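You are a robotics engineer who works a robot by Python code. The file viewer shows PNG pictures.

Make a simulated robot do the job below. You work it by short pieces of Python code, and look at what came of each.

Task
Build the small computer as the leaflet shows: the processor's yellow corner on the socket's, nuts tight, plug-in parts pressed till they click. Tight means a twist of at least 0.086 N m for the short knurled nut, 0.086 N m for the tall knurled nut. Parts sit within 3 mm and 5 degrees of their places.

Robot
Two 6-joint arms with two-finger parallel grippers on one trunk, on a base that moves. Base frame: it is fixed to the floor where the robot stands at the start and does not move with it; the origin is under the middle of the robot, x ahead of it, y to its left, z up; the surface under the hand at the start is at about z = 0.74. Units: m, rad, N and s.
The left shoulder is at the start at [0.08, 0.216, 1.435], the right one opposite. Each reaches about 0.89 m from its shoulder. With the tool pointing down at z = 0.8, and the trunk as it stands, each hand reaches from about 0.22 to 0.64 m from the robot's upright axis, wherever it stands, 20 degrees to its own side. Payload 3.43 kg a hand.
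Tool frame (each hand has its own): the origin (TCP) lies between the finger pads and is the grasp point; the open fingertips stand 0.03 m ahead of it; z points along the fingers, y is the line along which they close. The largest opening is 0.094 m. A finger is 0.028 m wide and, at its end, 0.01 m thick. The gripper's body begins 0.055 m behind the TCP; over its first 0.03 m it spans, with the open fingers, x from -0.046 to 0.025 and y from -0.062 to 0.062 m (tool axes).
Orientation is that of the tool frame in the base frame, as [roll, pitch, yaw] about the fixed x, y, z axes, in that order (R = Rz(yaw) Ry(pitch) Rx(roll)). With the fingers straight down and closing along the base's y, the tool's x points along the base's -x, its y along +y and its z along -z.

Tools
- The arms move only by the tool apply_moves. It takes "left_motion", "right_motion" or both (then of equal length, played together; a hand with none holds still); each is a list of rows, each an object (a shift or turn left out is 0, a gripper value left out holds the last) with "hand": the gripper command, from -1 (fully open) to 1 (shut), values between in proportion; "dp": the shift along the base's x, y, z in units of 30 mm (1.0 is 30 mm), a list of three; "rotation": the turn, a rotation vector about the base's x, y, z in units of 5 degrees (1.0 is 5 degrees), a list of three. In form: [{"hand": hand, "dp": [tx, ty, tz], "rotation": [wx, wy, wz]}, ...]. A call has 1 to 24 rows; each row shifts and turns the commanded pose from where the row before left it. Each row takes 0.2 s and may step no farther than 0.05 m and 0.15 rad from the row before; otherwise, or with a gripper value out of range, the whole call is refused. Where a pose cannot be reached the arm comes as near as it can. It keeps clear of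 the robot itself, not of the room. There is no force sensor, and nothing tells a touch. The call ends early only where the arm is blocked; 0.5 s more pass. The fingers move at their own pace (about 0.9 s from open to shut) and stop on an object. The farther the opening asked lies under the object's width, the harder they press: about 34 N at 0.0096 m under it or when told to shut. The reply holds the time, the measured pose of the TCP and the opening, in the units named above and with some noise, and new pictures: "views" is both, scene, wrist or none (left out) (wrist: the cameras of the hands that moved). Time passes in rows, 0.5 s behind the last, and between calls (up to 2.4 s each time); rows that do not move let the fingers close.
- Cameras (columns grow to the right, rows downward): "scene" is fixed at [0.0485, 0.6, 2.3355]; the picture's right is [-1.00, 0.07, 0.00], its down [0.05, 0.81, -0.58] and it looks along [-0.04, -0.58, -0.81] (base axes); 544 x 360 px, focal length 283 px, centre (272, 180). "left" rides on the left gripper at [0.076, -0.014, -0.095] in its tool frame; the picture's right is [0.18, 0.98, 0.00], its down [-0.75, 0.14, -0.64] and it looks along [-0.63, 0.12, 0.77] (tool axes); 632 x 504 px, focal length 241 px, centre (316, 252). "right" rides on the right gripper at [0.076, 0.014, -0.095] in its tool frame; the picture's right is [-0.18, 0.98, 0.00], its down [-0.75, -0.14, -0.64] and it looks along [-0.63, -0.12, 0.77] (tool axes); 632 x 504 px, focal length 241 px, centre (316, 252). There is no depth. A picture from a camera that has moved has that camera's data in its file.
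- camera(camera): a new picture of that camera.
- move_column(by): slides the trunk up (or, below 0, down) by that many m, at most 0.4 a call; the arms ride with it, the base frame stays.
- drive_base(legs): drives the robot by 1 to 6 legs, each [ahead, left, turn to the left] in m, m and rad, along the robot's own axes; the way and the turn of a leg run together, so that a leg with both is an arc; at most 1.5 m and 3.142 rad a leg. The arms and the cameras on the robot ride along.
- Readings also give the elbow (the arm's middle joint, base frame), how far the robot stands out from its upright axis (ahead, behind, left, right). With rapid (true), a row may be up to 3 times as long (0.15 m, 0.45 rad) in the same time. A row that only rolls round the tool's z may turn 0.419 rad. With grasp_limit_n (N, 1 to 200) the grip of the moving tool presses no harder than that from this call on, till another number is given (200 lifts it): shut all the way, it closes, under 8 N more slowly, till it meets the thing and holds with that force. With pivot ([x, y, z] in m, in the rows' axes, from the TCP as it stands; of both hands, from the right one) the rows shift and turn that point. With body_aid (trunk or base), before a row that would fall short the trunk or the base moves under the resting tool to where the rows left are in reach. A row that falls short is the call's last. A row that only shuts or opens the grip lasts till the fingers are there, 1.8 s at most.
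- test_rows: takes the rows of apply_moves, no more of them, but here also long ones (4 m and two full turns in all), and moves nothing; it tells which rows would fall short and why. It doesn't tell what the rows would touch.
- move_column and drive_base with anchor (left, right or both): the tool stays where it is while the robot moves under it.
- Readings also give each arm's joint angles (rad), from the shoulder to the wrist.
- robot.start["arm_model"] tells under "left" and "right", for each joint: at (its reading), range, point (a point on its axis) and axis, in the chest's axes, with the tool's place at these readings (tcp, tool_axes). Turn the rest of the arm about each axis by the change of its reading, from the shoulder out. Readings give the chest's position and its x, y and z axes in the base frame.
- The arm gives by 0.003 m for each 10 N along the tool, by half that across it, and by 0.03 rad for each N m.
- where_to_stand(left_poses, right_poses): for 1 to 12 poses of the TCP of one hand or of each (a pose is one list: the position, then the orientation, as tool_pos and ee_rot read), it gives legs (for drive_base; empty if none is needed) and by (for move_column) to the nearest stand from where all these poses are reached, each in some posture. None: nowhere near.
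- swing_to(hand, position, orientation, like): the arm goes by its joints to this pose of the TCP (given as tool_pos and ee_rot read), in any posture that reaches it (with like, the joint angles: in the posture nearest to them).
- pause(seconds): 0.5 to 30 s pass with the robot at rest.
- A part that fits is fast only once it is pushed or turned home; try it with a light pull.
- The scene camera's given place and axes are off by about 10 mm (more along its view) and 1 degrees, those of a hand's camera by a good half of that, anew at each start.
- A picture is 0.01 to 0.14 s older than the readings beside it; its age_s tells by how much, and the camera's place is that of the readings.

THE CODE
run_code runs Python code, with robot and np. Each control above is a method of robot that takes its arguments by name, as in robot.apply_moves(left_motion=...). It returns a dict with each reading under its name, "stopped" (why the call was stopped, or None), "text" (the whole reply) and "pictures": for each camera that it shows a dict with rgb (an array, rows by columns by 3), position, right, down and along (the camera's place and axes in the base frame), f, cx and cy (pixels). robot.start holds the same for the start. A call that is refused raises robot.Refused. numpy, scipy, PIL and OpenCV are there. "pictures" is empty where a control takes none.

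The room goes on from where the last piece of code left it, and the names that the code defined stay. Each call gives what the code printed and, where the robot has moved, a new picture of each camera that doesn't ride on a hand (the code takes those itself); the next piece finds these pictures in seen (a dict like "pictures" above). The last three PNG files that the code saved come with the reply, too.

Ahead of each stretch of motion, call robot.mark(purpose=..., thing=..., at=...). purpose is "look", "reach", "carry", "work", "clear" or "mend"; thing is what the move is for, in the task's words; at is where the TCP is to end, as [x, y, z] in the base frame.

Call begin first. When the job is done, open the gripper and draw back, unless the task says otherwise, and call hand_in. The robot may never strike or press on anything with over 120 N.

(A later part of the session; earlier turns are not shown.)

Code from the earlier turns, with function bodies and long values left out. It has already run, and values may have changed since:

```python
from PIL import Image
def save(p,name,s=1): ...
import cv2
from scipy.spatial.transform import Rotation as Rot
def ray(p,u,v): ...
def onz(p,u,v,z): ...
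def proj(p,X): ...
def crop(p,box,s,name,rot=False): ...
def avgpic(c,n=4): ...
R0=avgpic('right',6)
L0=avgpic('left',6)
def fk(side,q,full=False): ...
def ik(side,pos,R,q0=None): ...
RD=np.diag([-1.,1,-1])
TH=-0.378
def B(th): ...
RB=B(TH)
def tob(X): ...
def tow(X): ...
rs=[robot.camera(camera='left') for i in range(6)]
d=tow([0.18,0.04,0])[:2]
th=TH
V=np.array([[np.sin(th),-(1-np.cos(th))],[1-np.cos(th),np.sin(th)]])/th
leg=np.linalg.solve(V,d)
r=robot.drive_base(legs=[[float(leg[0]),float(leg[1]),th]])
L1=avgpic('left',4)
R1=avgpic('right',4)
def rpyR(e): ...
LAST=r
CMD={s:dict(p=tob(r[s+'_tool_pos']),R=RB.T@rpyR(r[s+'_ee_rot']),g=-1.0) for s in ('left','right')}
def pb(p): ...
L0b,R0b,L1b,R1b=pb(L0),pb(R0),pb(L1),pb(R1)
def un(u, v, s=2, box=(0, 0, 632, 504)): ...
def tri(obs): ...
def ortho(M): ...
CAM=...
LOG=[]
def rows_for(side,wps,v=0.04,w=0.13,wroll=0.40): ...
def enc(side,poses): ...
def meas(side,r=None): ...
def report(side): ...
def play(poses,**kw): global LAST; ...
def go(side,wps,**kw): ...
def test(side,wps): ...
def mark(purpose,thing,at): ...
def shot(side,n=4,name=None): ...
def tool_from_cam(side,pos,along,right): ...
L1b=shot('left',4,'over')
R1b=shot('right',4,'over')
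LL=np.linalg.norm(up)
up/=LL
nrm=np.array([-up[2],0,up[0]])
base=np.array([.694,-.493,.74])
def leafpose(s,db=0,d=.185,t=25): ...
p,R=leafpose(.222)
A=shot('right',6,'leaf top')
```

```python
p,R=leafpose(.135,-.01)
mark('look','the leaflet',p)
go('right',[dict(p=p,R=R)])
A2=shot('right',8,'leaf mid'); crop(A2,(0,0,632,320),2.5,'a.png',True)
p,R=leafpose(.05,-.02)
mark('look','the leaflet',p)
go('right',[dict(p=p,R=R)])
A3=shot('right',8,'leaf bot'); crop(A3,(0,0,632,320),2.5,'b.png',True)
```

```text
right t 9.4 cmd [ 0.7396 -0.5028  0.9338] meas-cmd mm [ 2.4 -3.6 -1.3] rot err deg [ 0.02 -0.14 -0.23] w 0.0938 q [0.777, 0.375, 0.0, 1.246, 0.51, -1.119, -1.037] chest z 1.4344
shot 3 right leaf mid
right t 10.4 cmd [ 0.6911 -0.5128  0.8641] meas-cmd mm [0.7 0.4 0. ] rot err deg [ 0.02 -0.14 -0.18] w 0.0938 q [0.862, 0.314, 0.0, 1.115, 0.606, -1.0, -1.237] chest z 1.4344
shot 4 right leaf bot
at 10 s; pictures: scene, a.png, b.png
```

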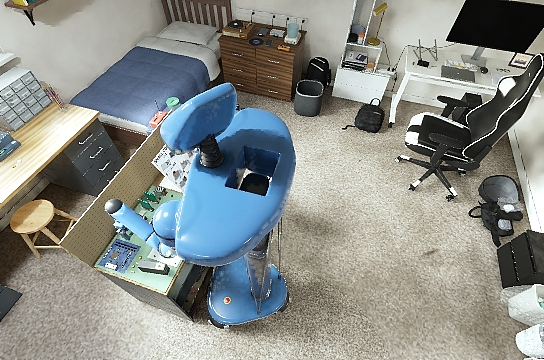

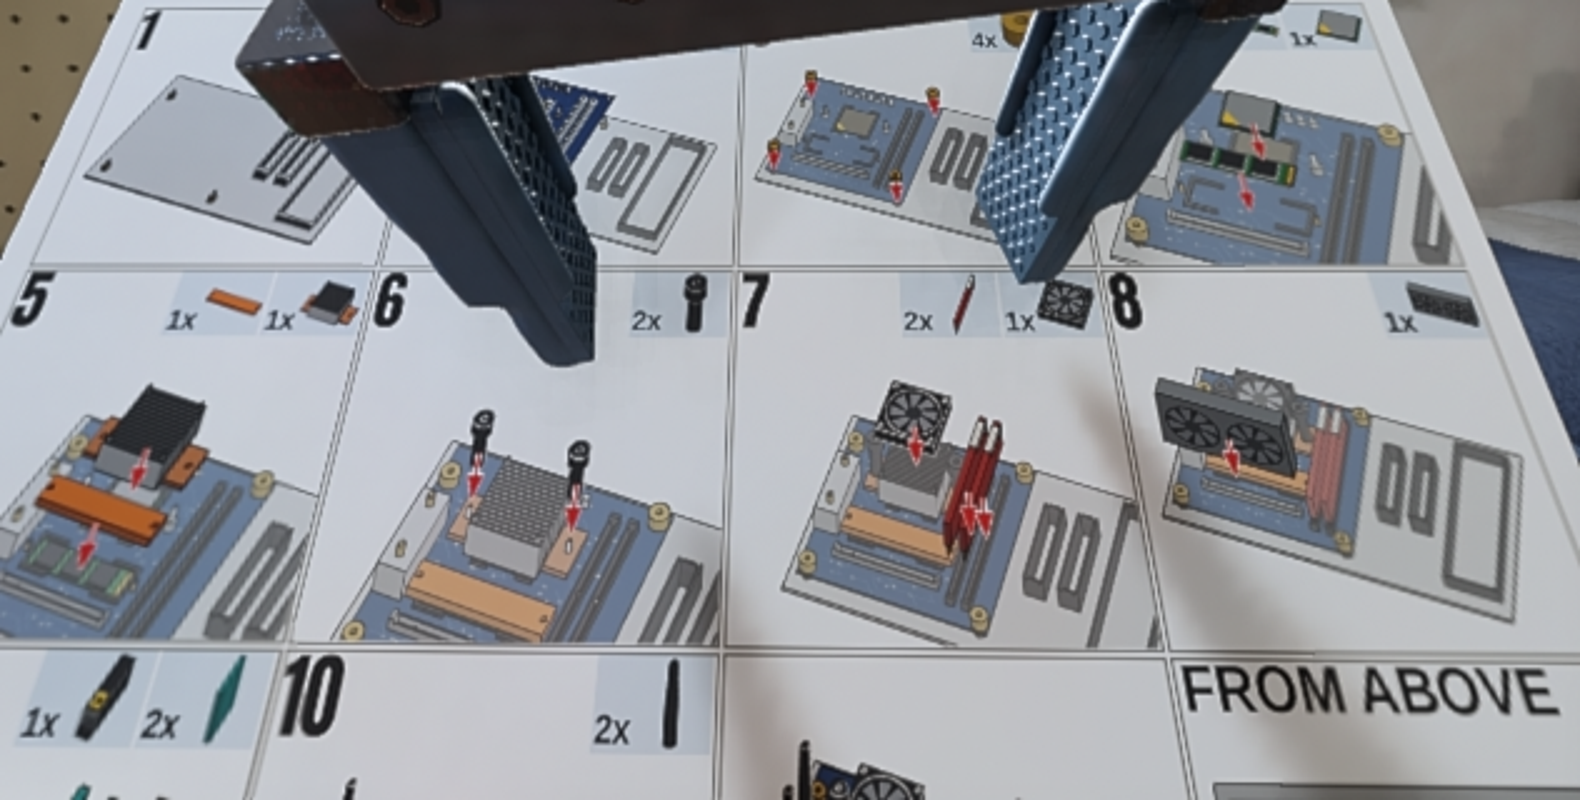

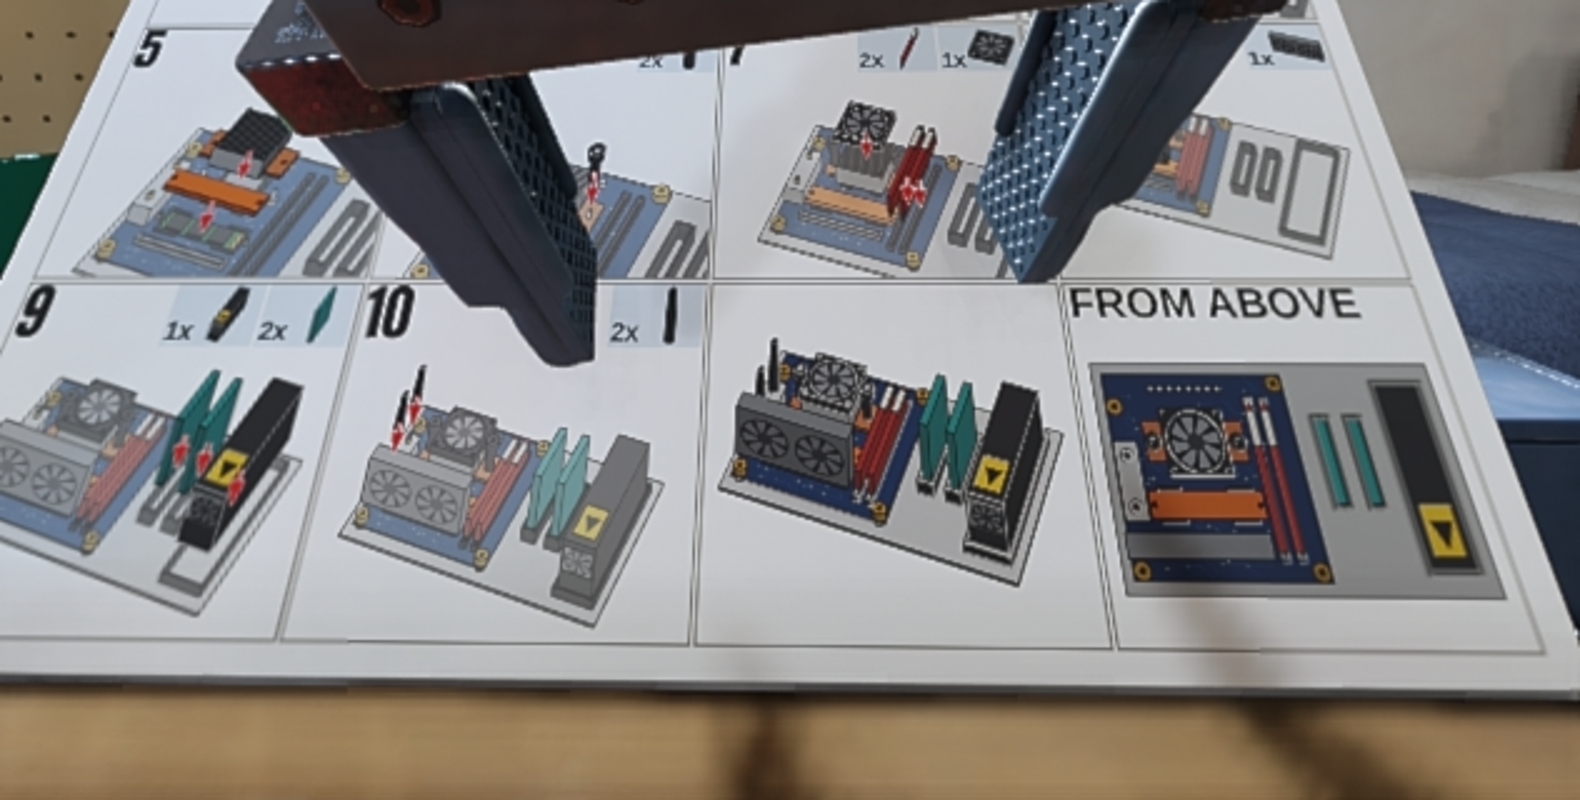

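```python
def rc(p,x0,y0,x1,y1,s,name=None,S=2.5,H=320):
    # crop by coordinates of the rotated 2.5x picture
    box=(int(632-x1/S),int(H-y1/S),int(632-x0/S),int(H-y0/S))
    im=Image.fromarray(p['rgb']).crop(box).rotate(180); im=im.resize((int(im.width*s),int(im.height*s)),Image.LANCZOS)
    if name: im.save(name)
    return im
def cat(ims,name):
    W=sum(i.width for i in ims);H=max(i.height for i in ims);o=Image.new('RGB',(W,H));x=0
    for i in ims:o.paste(i,(x,0));x+=i.width
    o.save(name)
rc(A3,700,280,1560,660,5,'a.png')
cat([rc(A,380,320,780,640,5),rc(A,1220,250,1580,650,5)],'b.png')
cat([rc(A2,0,350,730,650,5)],'c.png')
```

```text
at 10 s; pictures: a.png, b.png, c.png
```

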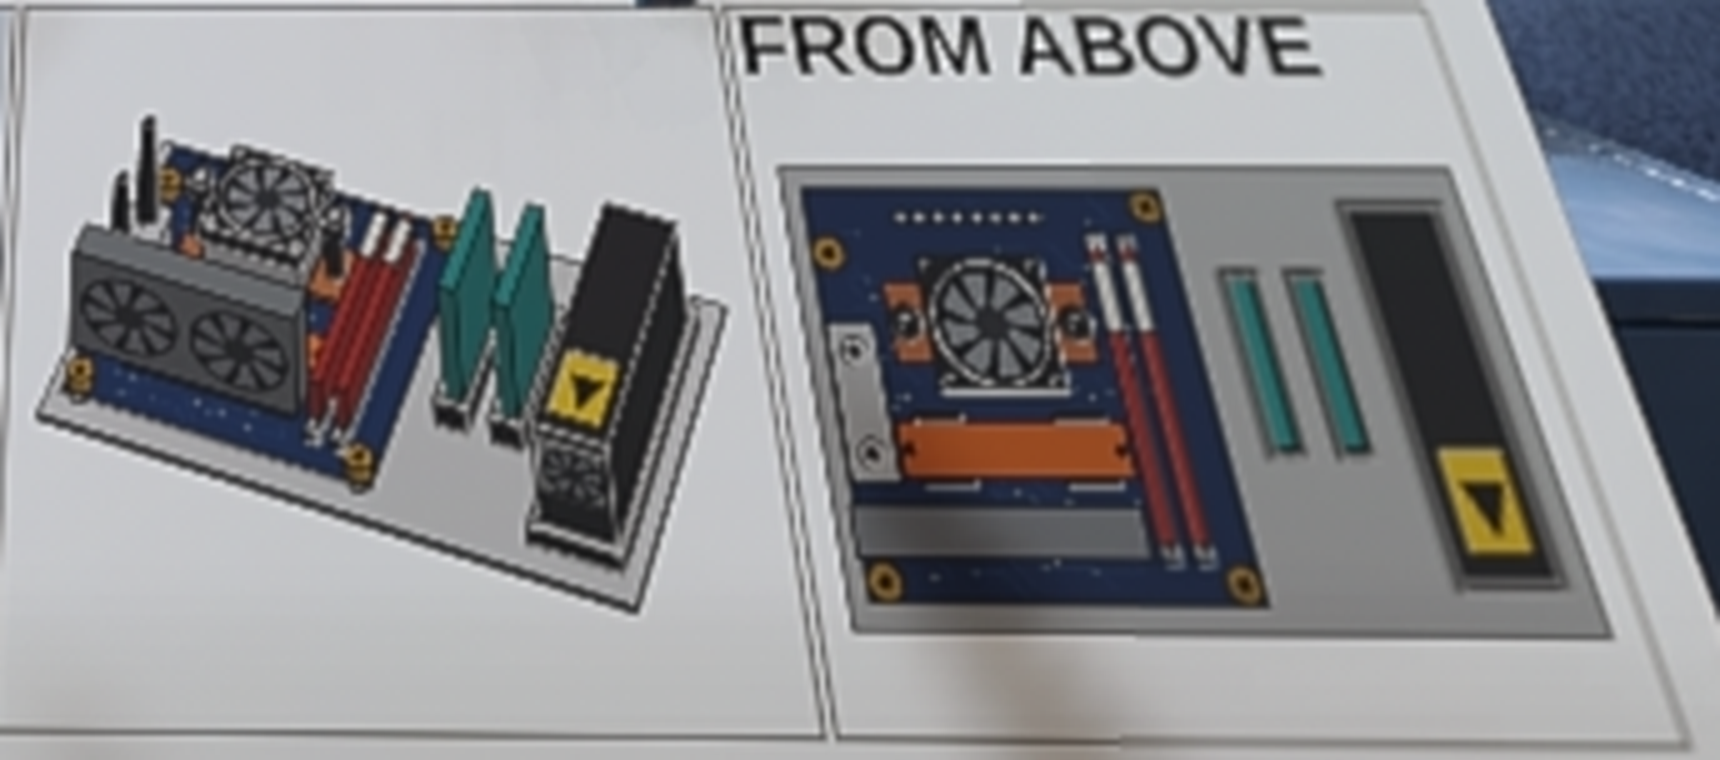

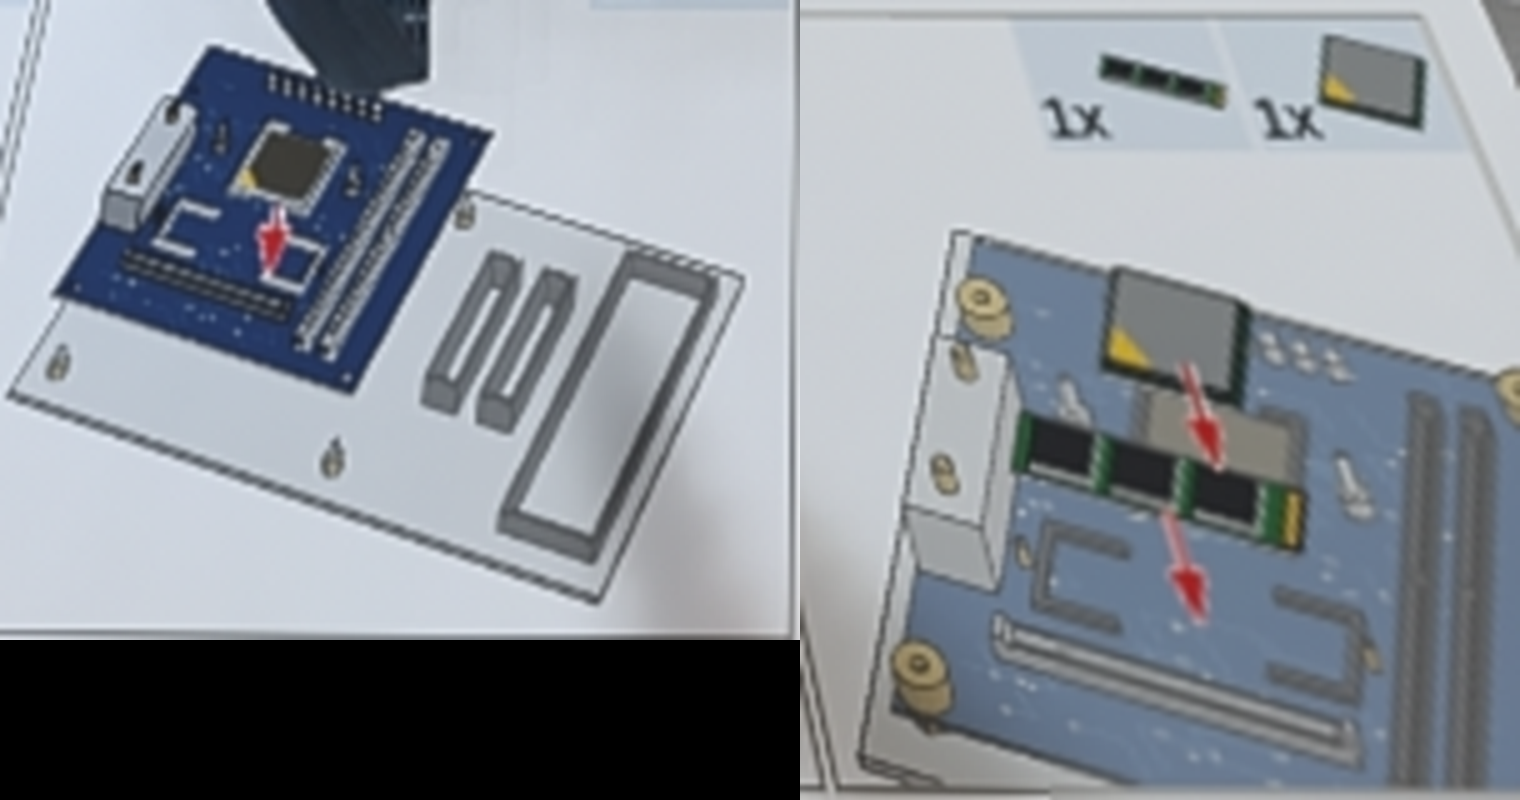

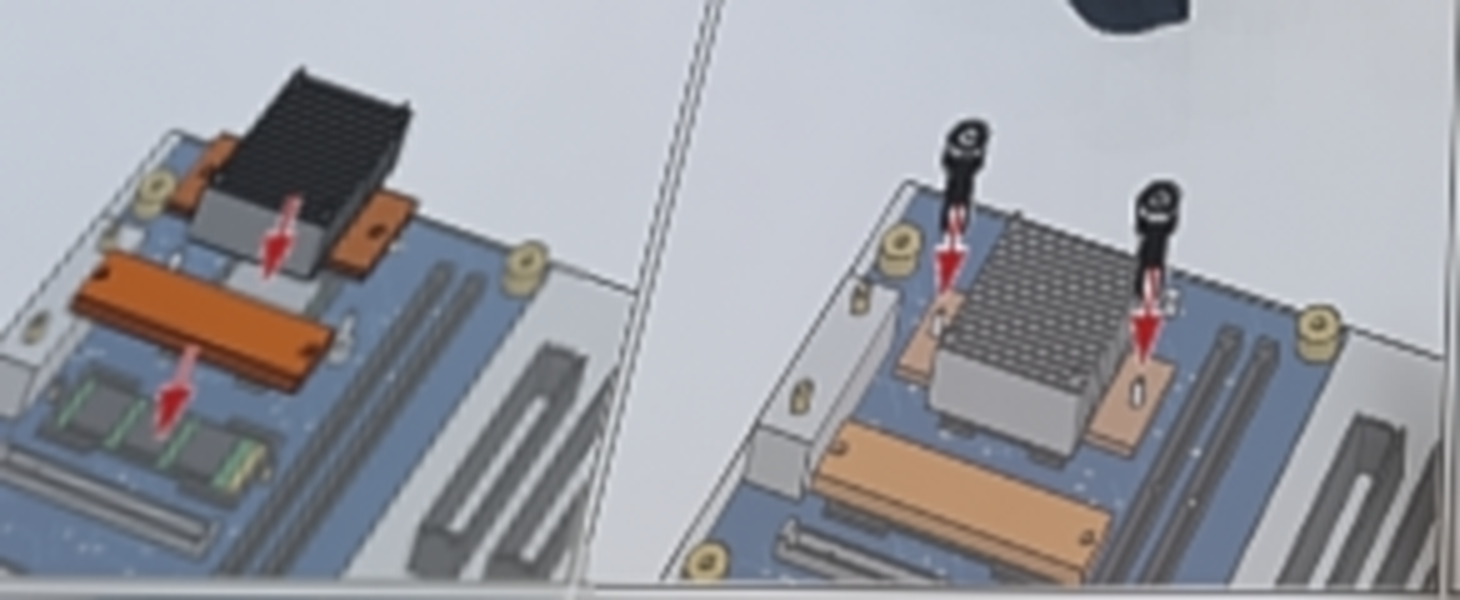

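```python
rc(A2,750,270,1560,650,5,'a.png')
rc(A3,0,280,700,650,5,'b.png')
crop(L1b,(200,110,440,290),6,'c.png',True)
```

```text
at 10 s; pictures: a.png, b.png, c.png
```

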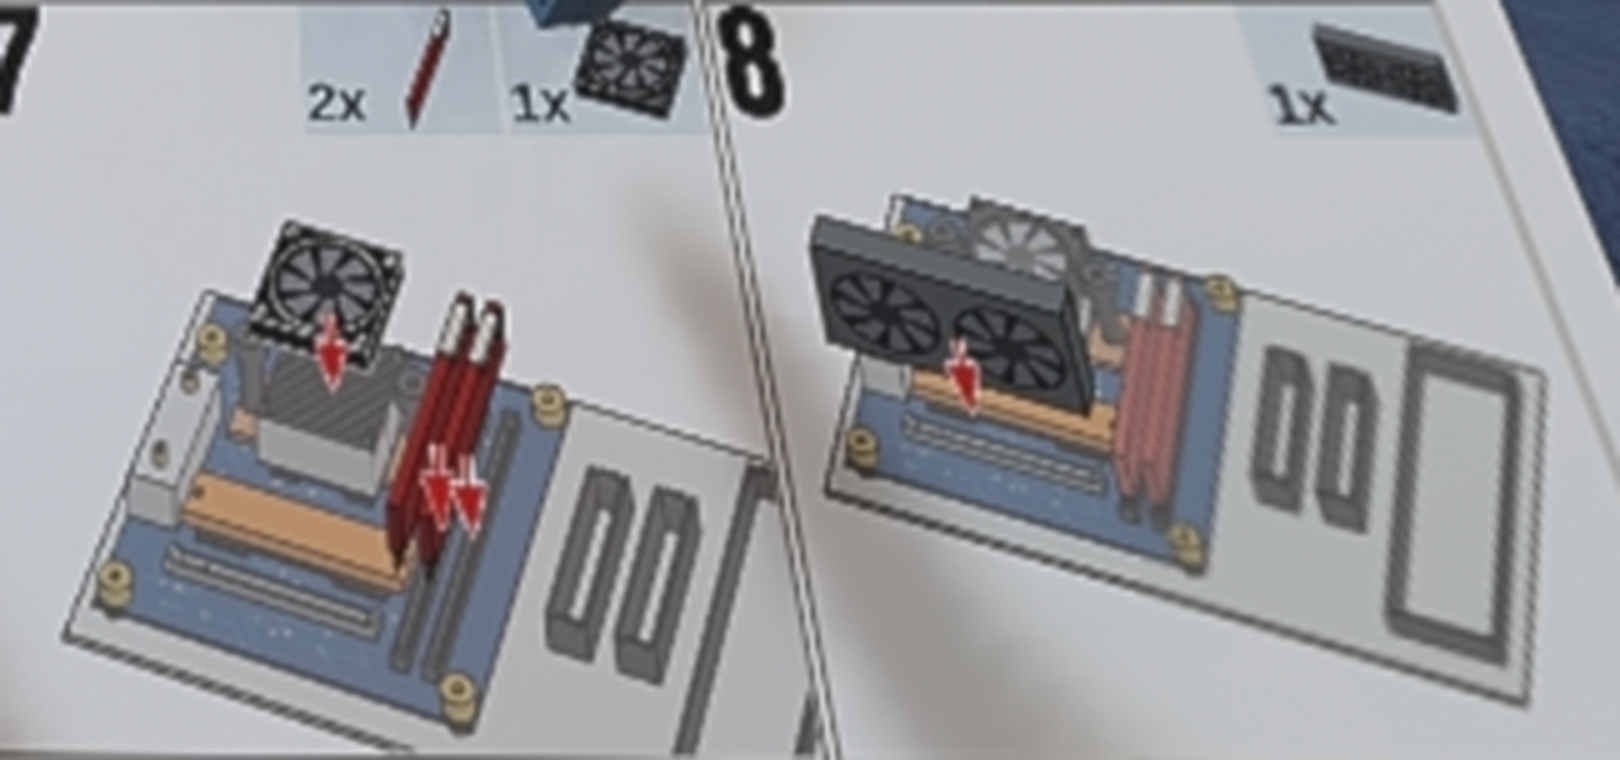

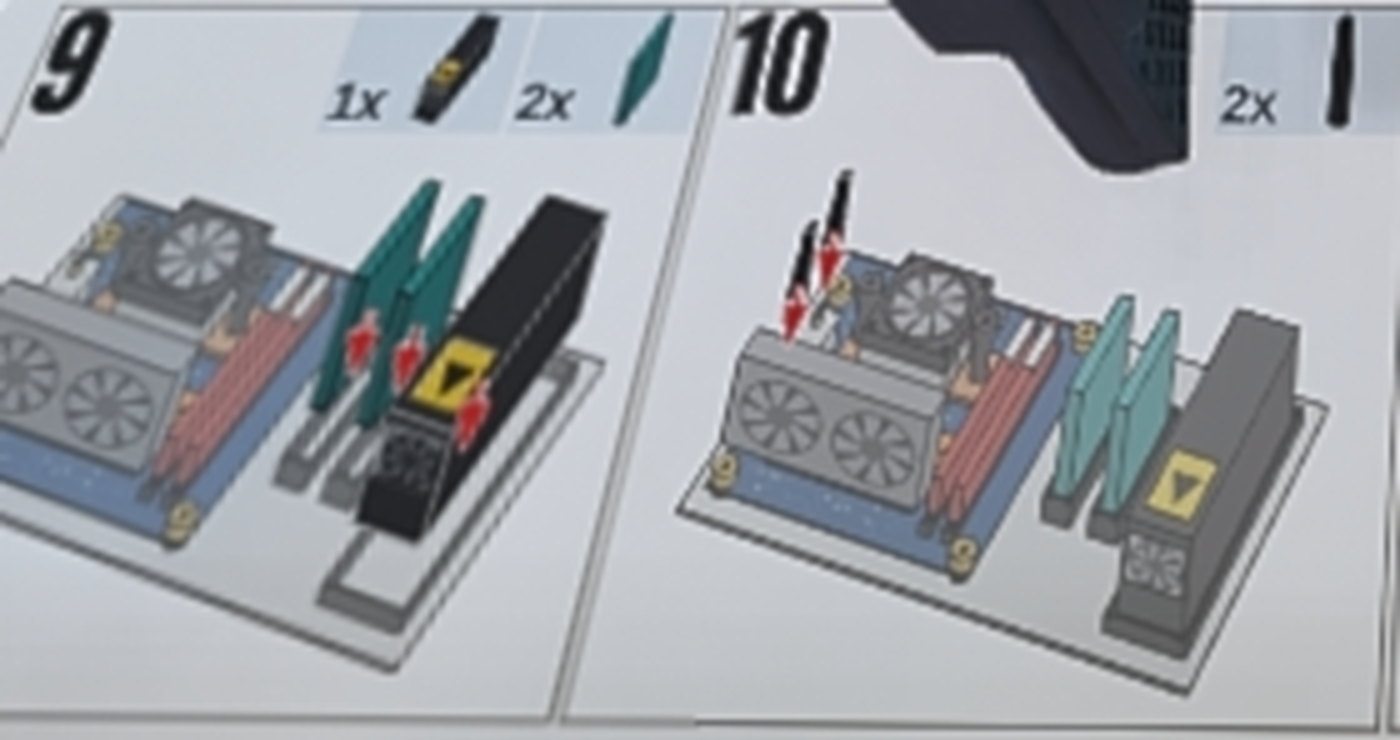

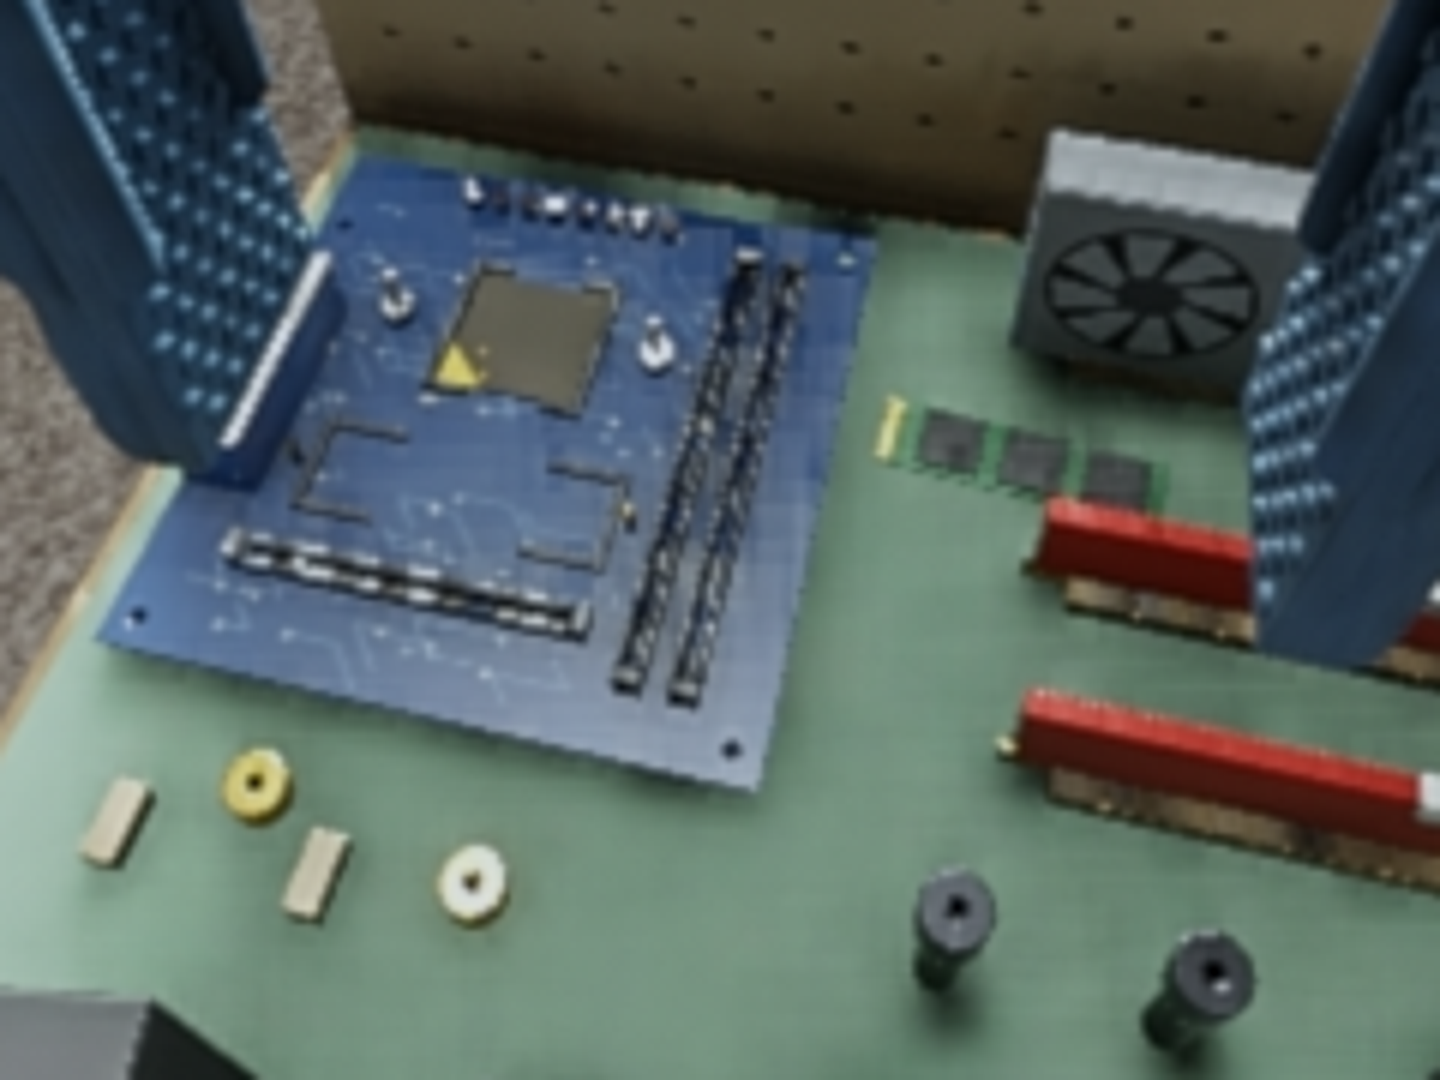

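```python
def fkb(side,q,chest):
    T,A=fk(side,q); Rc=ortho(np.array(chest[1]).T)
    return tob(np.array(chest[0])+Rc@T),RB.T@Rc@ortho(A)
for p in LOG:
    s=p['side']; T,Af=fkb(s,p['q'],p['chest']); c=p['cmd']
    pc=p['position']-p['meas'][1]@CAM[s]['t']
    print(p['id'],s,'meas',((p['meas'][0]-c['p'])*1e3).round(1),'cam',((pc-c['p'])*1e3).round(1),'fk',((T-c['p'])*1e3).round(1),'rot meas',np.degrees(Rot.from_matrix(p['meas'][1]@c['R'].T).as_rotvec()).round(2),'rot fk',np.degrees(Rot.from_matrix(Af@c['R'].T).as_rotvec()).round(2),p['chest'][0])
    print('   ',(p['meas'][1].T@np.c_[p['right'],p['down'],p['along']]).T.ravel())
print(LAST['text'])
print(robot.camera(camera='left')['text'])
cat([Image.fromarray(L1b['rgb']).crop((130,150,290,330)).resize((800,900),Image.BICUBIC),Image.fromarray(L1b['rgb']).crop((370,170,530,350)).resize((800,900),Image.BICUBIC)],'a.png')
cat([Image.fromarray(A['rgb']).crop((110,150,270,330)).resize((800,900),Image.BICUBIC),Image.fromarray(A['rgb']).crop((370,150,530,330)).resize((800,900),Image.BICUBIC)],'b.png')
```

```text
0 left meas [0. 0. 0.] cam [ 2.  -0.3 -0.5] fk [ 0.2 -0.6 -0.2] rot meas [0. 0. 0.] rot fk [-0.02 -0.01  0.  ] [0.1687, -0.0244, 1.4343]
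    [ 0.1838  0.983   0.0023 -0.7526  0.1423 -0.643  -0.6323  0.1165  0.7659]
1 right meas [0. 0. 0.] cam [-0.3 -0.  -0. ] fk [-0.6 -0.9 -0.5] rot meas [0. 0. 0.] rot fk [ 0.03  0.06 -0.11] [0.1687, -0.0244, 1.4343]
    [-0.185   0.9827 -0.0004 -0.7543 -0.1424 -0.641  -0.6299 -0.1183  0.7676]
2 right meas [-0.7 -0.4  1.3] cam [-1.7  0.3 -0. ] fk [-1.8 -1.4  1.2] rot meas [-0.01 -0.03 -0.23] rot fk [-0.01 -0.06 -0.15] [0.1674, -0.0253, 1.4353]
    [-0.1838  0.9829 -0.0001 -0.7543 -0.1409 -0.6413 -0.6304 -0.1179  0.7673]
3 right meas [ 2.4 -3.6 -1.3] cam [ 1.4 -2.5 -0.1] fk [ 0.9 -2.4 -0.4] rot meas [ 0.02 -0.14 -0.23] rot fk [ 0.05 -0.12 -0.2 ] [0.1687, -0.0248, 1.4344]
    [-0.1834  0.9831 -0.     -0.7525 -0.1405 -0.6434 -0.6326 -0.118   0.7655]
4 right meas [0.7 0.4 0. ] cam [-0.9  0.  -1. ] fk [ 0.2  0.8 -0.3] rot meas [ 0.02 -0.14 -0.18] rot fk [ 0.07 -0.23 -0.2 ] [0.1686, -0.0247, 1.4344]
    [-0.1838  0.983  -0.0007 -0.7531 -0.1413 -0.6425 -0.6316 -0.1174  0.7662]
time: 10.4
left_tool_pos: [0.7097, -0.1225, 1.0122]
left_ee_rot: [3.141, -0.001, 2.792]
left_gripper_width: 0.0941
left_joint angles: [-0.26, 0.401, 0.0, 1.609, 0.0, -2.011, 0.26]
left_elbow: [0.4599, 0.0494, 1.1175]
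right_tool_pos: [0.4538, -0.7315, 0.8641]
right_ee_rot: [-2.987, 0.69, 3.001]
right_gripper_width: 0.0938
right_joint angles: [0.862, 0.314, 0.0, 1.115, 0.606, -1.0, -1.237]
right_elbow: [0.2253, -0.3923, 1.1007]
right joints allow a turn about the tool's z of: [4.189, -1.745]
trunk travel left (down, up): [-0.766, 0.074]
robot x, y, heading: [0.1698, -0.0237, -0.351]
stands out: [0.591, 0.38, 0.348, 0.63]
chest position: [0.1686, -0.0247, 1.4344]
chest axes: [[0.9395, -0.3425, -0.0002], [0.3425, 0.9395, 0.0002], [0.0001, -0.0003, 1.0]]
taken
at 10 s; pictures: a.png, b.png
```

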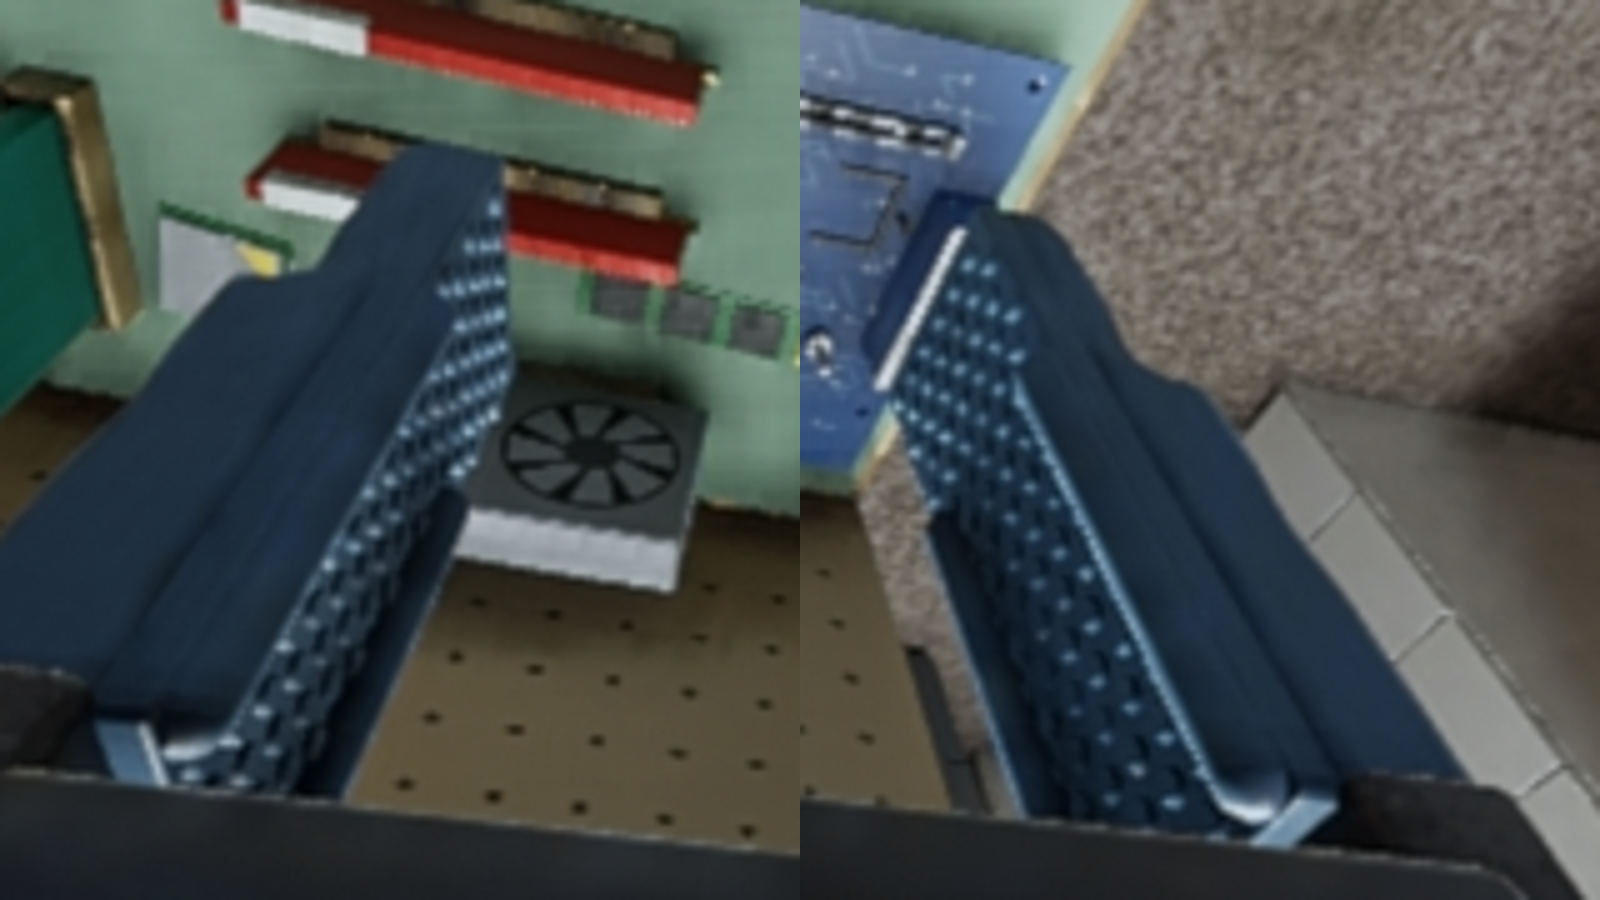

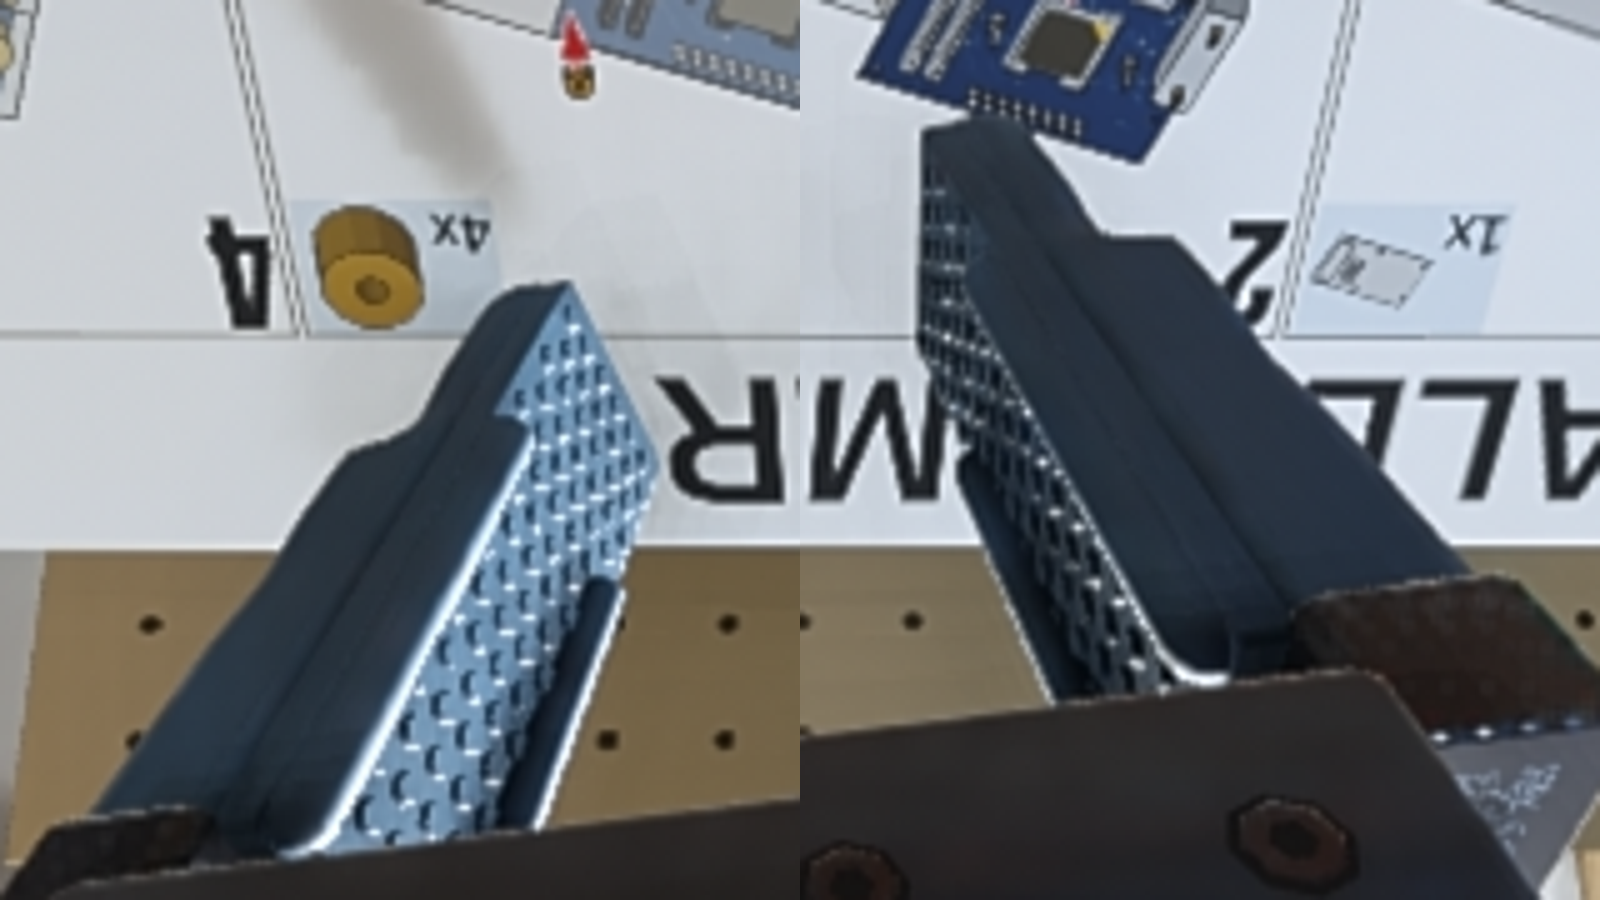

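```python
F=240.6
def cproj(t,R,X):
    d=(np.asarray(X,float)-t)@R
    return np.stack([316+F*d[...,0]/d[...,2],252+F*d[...,1]/d[...,2]],-1)
FING={'right':[(224.0,206.6),(242,244),(394.4,176),(393.6,220)],'left':[(230.6,180.4),(232.6,224),(405,212.4),(386,249)]}
def fpts(hw=.014,z=.03,y=.047): return np.array([[hw,-y,z],[-hw,-y,z],[hw,y,z],[-hw,y,z]])
for s in FING: print(s,cproj(CAM[s]['t'],CAM[s]['R'],fpts()).round(1).tolist(),FING[s])
for d in np.arange(0.22,0.68,0.03):
    ok=[z for z in np.arange(-0.72,-0.2,0.01) if ik('left',np.array([0.08+d,0.216,z]),RD)[1]<0.001]
    print(round(d,2),np.round(min(ok),2),np.round(max(ok),2))
```

```text
right [[233.8, 209.8], [250.7, 246.2], [396.5, 181.9], [395.2, 224.4]] [(224.0, 206.6), (242, 244), (394.4, 176), (393.6, 220)]
left [[235.5, 181.9], [236.8, 224.4], [398.2, 209.8], [381.3, 246.2]] [(230.6, 180.4), (232.6, 224), (405, 212.4), (386, 249)]
0.22 -0.72 -0.46
0.25 -0.72 -0.47
0.28 -0.72 -0.47
0.31 -0.72 -0.47
0.34 -0.72 -0.47
0.37 -0.72 -0.47
0.4 -0.72 -0.46
0.43 -0.72 -0.45
0.46 -0.71 -0.44
0.49 -0.68 -0.42
0.52 -0.65 -0.4
0.55 -0.61 -0.38
0.58 -0.56 -0.34
0.61 -0.51 -0.3
0.64 -0.44 -0.25
0.67 -0.34 -0.21
at 10 s; pictures: none, as the robot has not moved
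```

```python
def c6(u,v): return un(u,v,6,(200,110,440,290))
for n,(u,v,z) in dict(ioFR=(250,488,.742),ioBR=(345,320,.742),FL=(95,640,.742),FR=(760,792,.742),BR=(878,232,.742),BL=(355,158,.742),hFL=(138,615,.742),hFR=(731,749,.742),hBR=(846,260,.742),hBL=(345,223,.742)).items():
    print(n,onz(L1b,*c6(u,v),z))
for z in (.755,.76,.765,.77): print(z,onz(L1b,*c6(232,443),z),onz(L1b,*c6(328,257),z))
def orthoim(p,a0,a1,b0,b1,z,res=0.0005,interp=cv2.INTER_CUBIC):
    aa=np.arange(a1-res/2,a0,-res); bb=np.arange(b1-res/2,b0,-res)
    Bq,Aq=np.meshgrid(bb,aa); X=np.stack([Aq,Bq,np.full_like(Aq,z)],-1)
    uv=proj(p,X)-.5; bad=((X-p['position'])@p['along'])<0.01; uv[bad]=-100
    return cv2.remap(p['rgb'],uv[...,0].astype(np.float32),uv[...,1].astype(np.float32),interp)
def grid(im,a0,a1,b0,b1,res,step=0.05):
    im=im.copy()
    for a in np.arange(np.ceil(a0/step-1e-6)*step,a1+1e-9,step):
        y=int(round((a1-a)/res)); 
        if 0<=y<im.shape[0]: im[y,::4]=(255,0,255); cv2.putText(im,'%.3f'%a,(2,y-2),0,.42,(255,255,0),1)
    for b in np.arange(np.ceil(b0/step-1e-6)*step,b1+1e-9,step):
        x=int(round((b1-b)/res)); 
        if 0<=x<im.shape[1]: im[::4,x]=(255,0,255); cv2.putText(im,'%.3f'%b,(x+2,12),0,.42,(255,255,0),1)
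    return im
bx=(.45,.96,-.3,.38)
Image.fromarray(grid(orthoim(L1b,*bx,.74),*bx,.0005)).save('a.png')
Image.fromarray(grid(orthoim(R1b,*bx,.74),*bx,.0005)).save('b.png')
Image.fromarray(grid(orthoim(L0b,*bx,.74),*bx,.0005)).save('c.png')
```

```text
ioFR [0.8052 0.3135 0.742 ]
ioBR [0.8669 0.3099 0.742 ]
FL [0.7538 0.3342 0.742 ]
FR [0.7524 0.1533 0.742 ]
BR [0.9378 0.1525 0.742 ]
BL [0.9324 0.333  0.742 ]
hFL [0.7627 0.3264 0.742 ]
hFR [0.7613 0.1627 0.742 ]
hBR [0.924  0.1608 0.742 ]
hBL [0.9042 0.3251 0.742 ]
0.755 [0.8113 0.3181 0.755 ] [0.8803 0.3181 0.755 ]
0.76 [0.8087 0.3155 0.76  ] [0.8767 0.3154 0.76  ]
0.765 [0.8062 0.3128 0.765 ] [0.8732 0.3128 0.765 ]
0.77 [0.8036 0.3102 0.77  ] [0.8697 0.3101 0.77  ]
at 10 s; pictures: a.png, b.png, c.png
```

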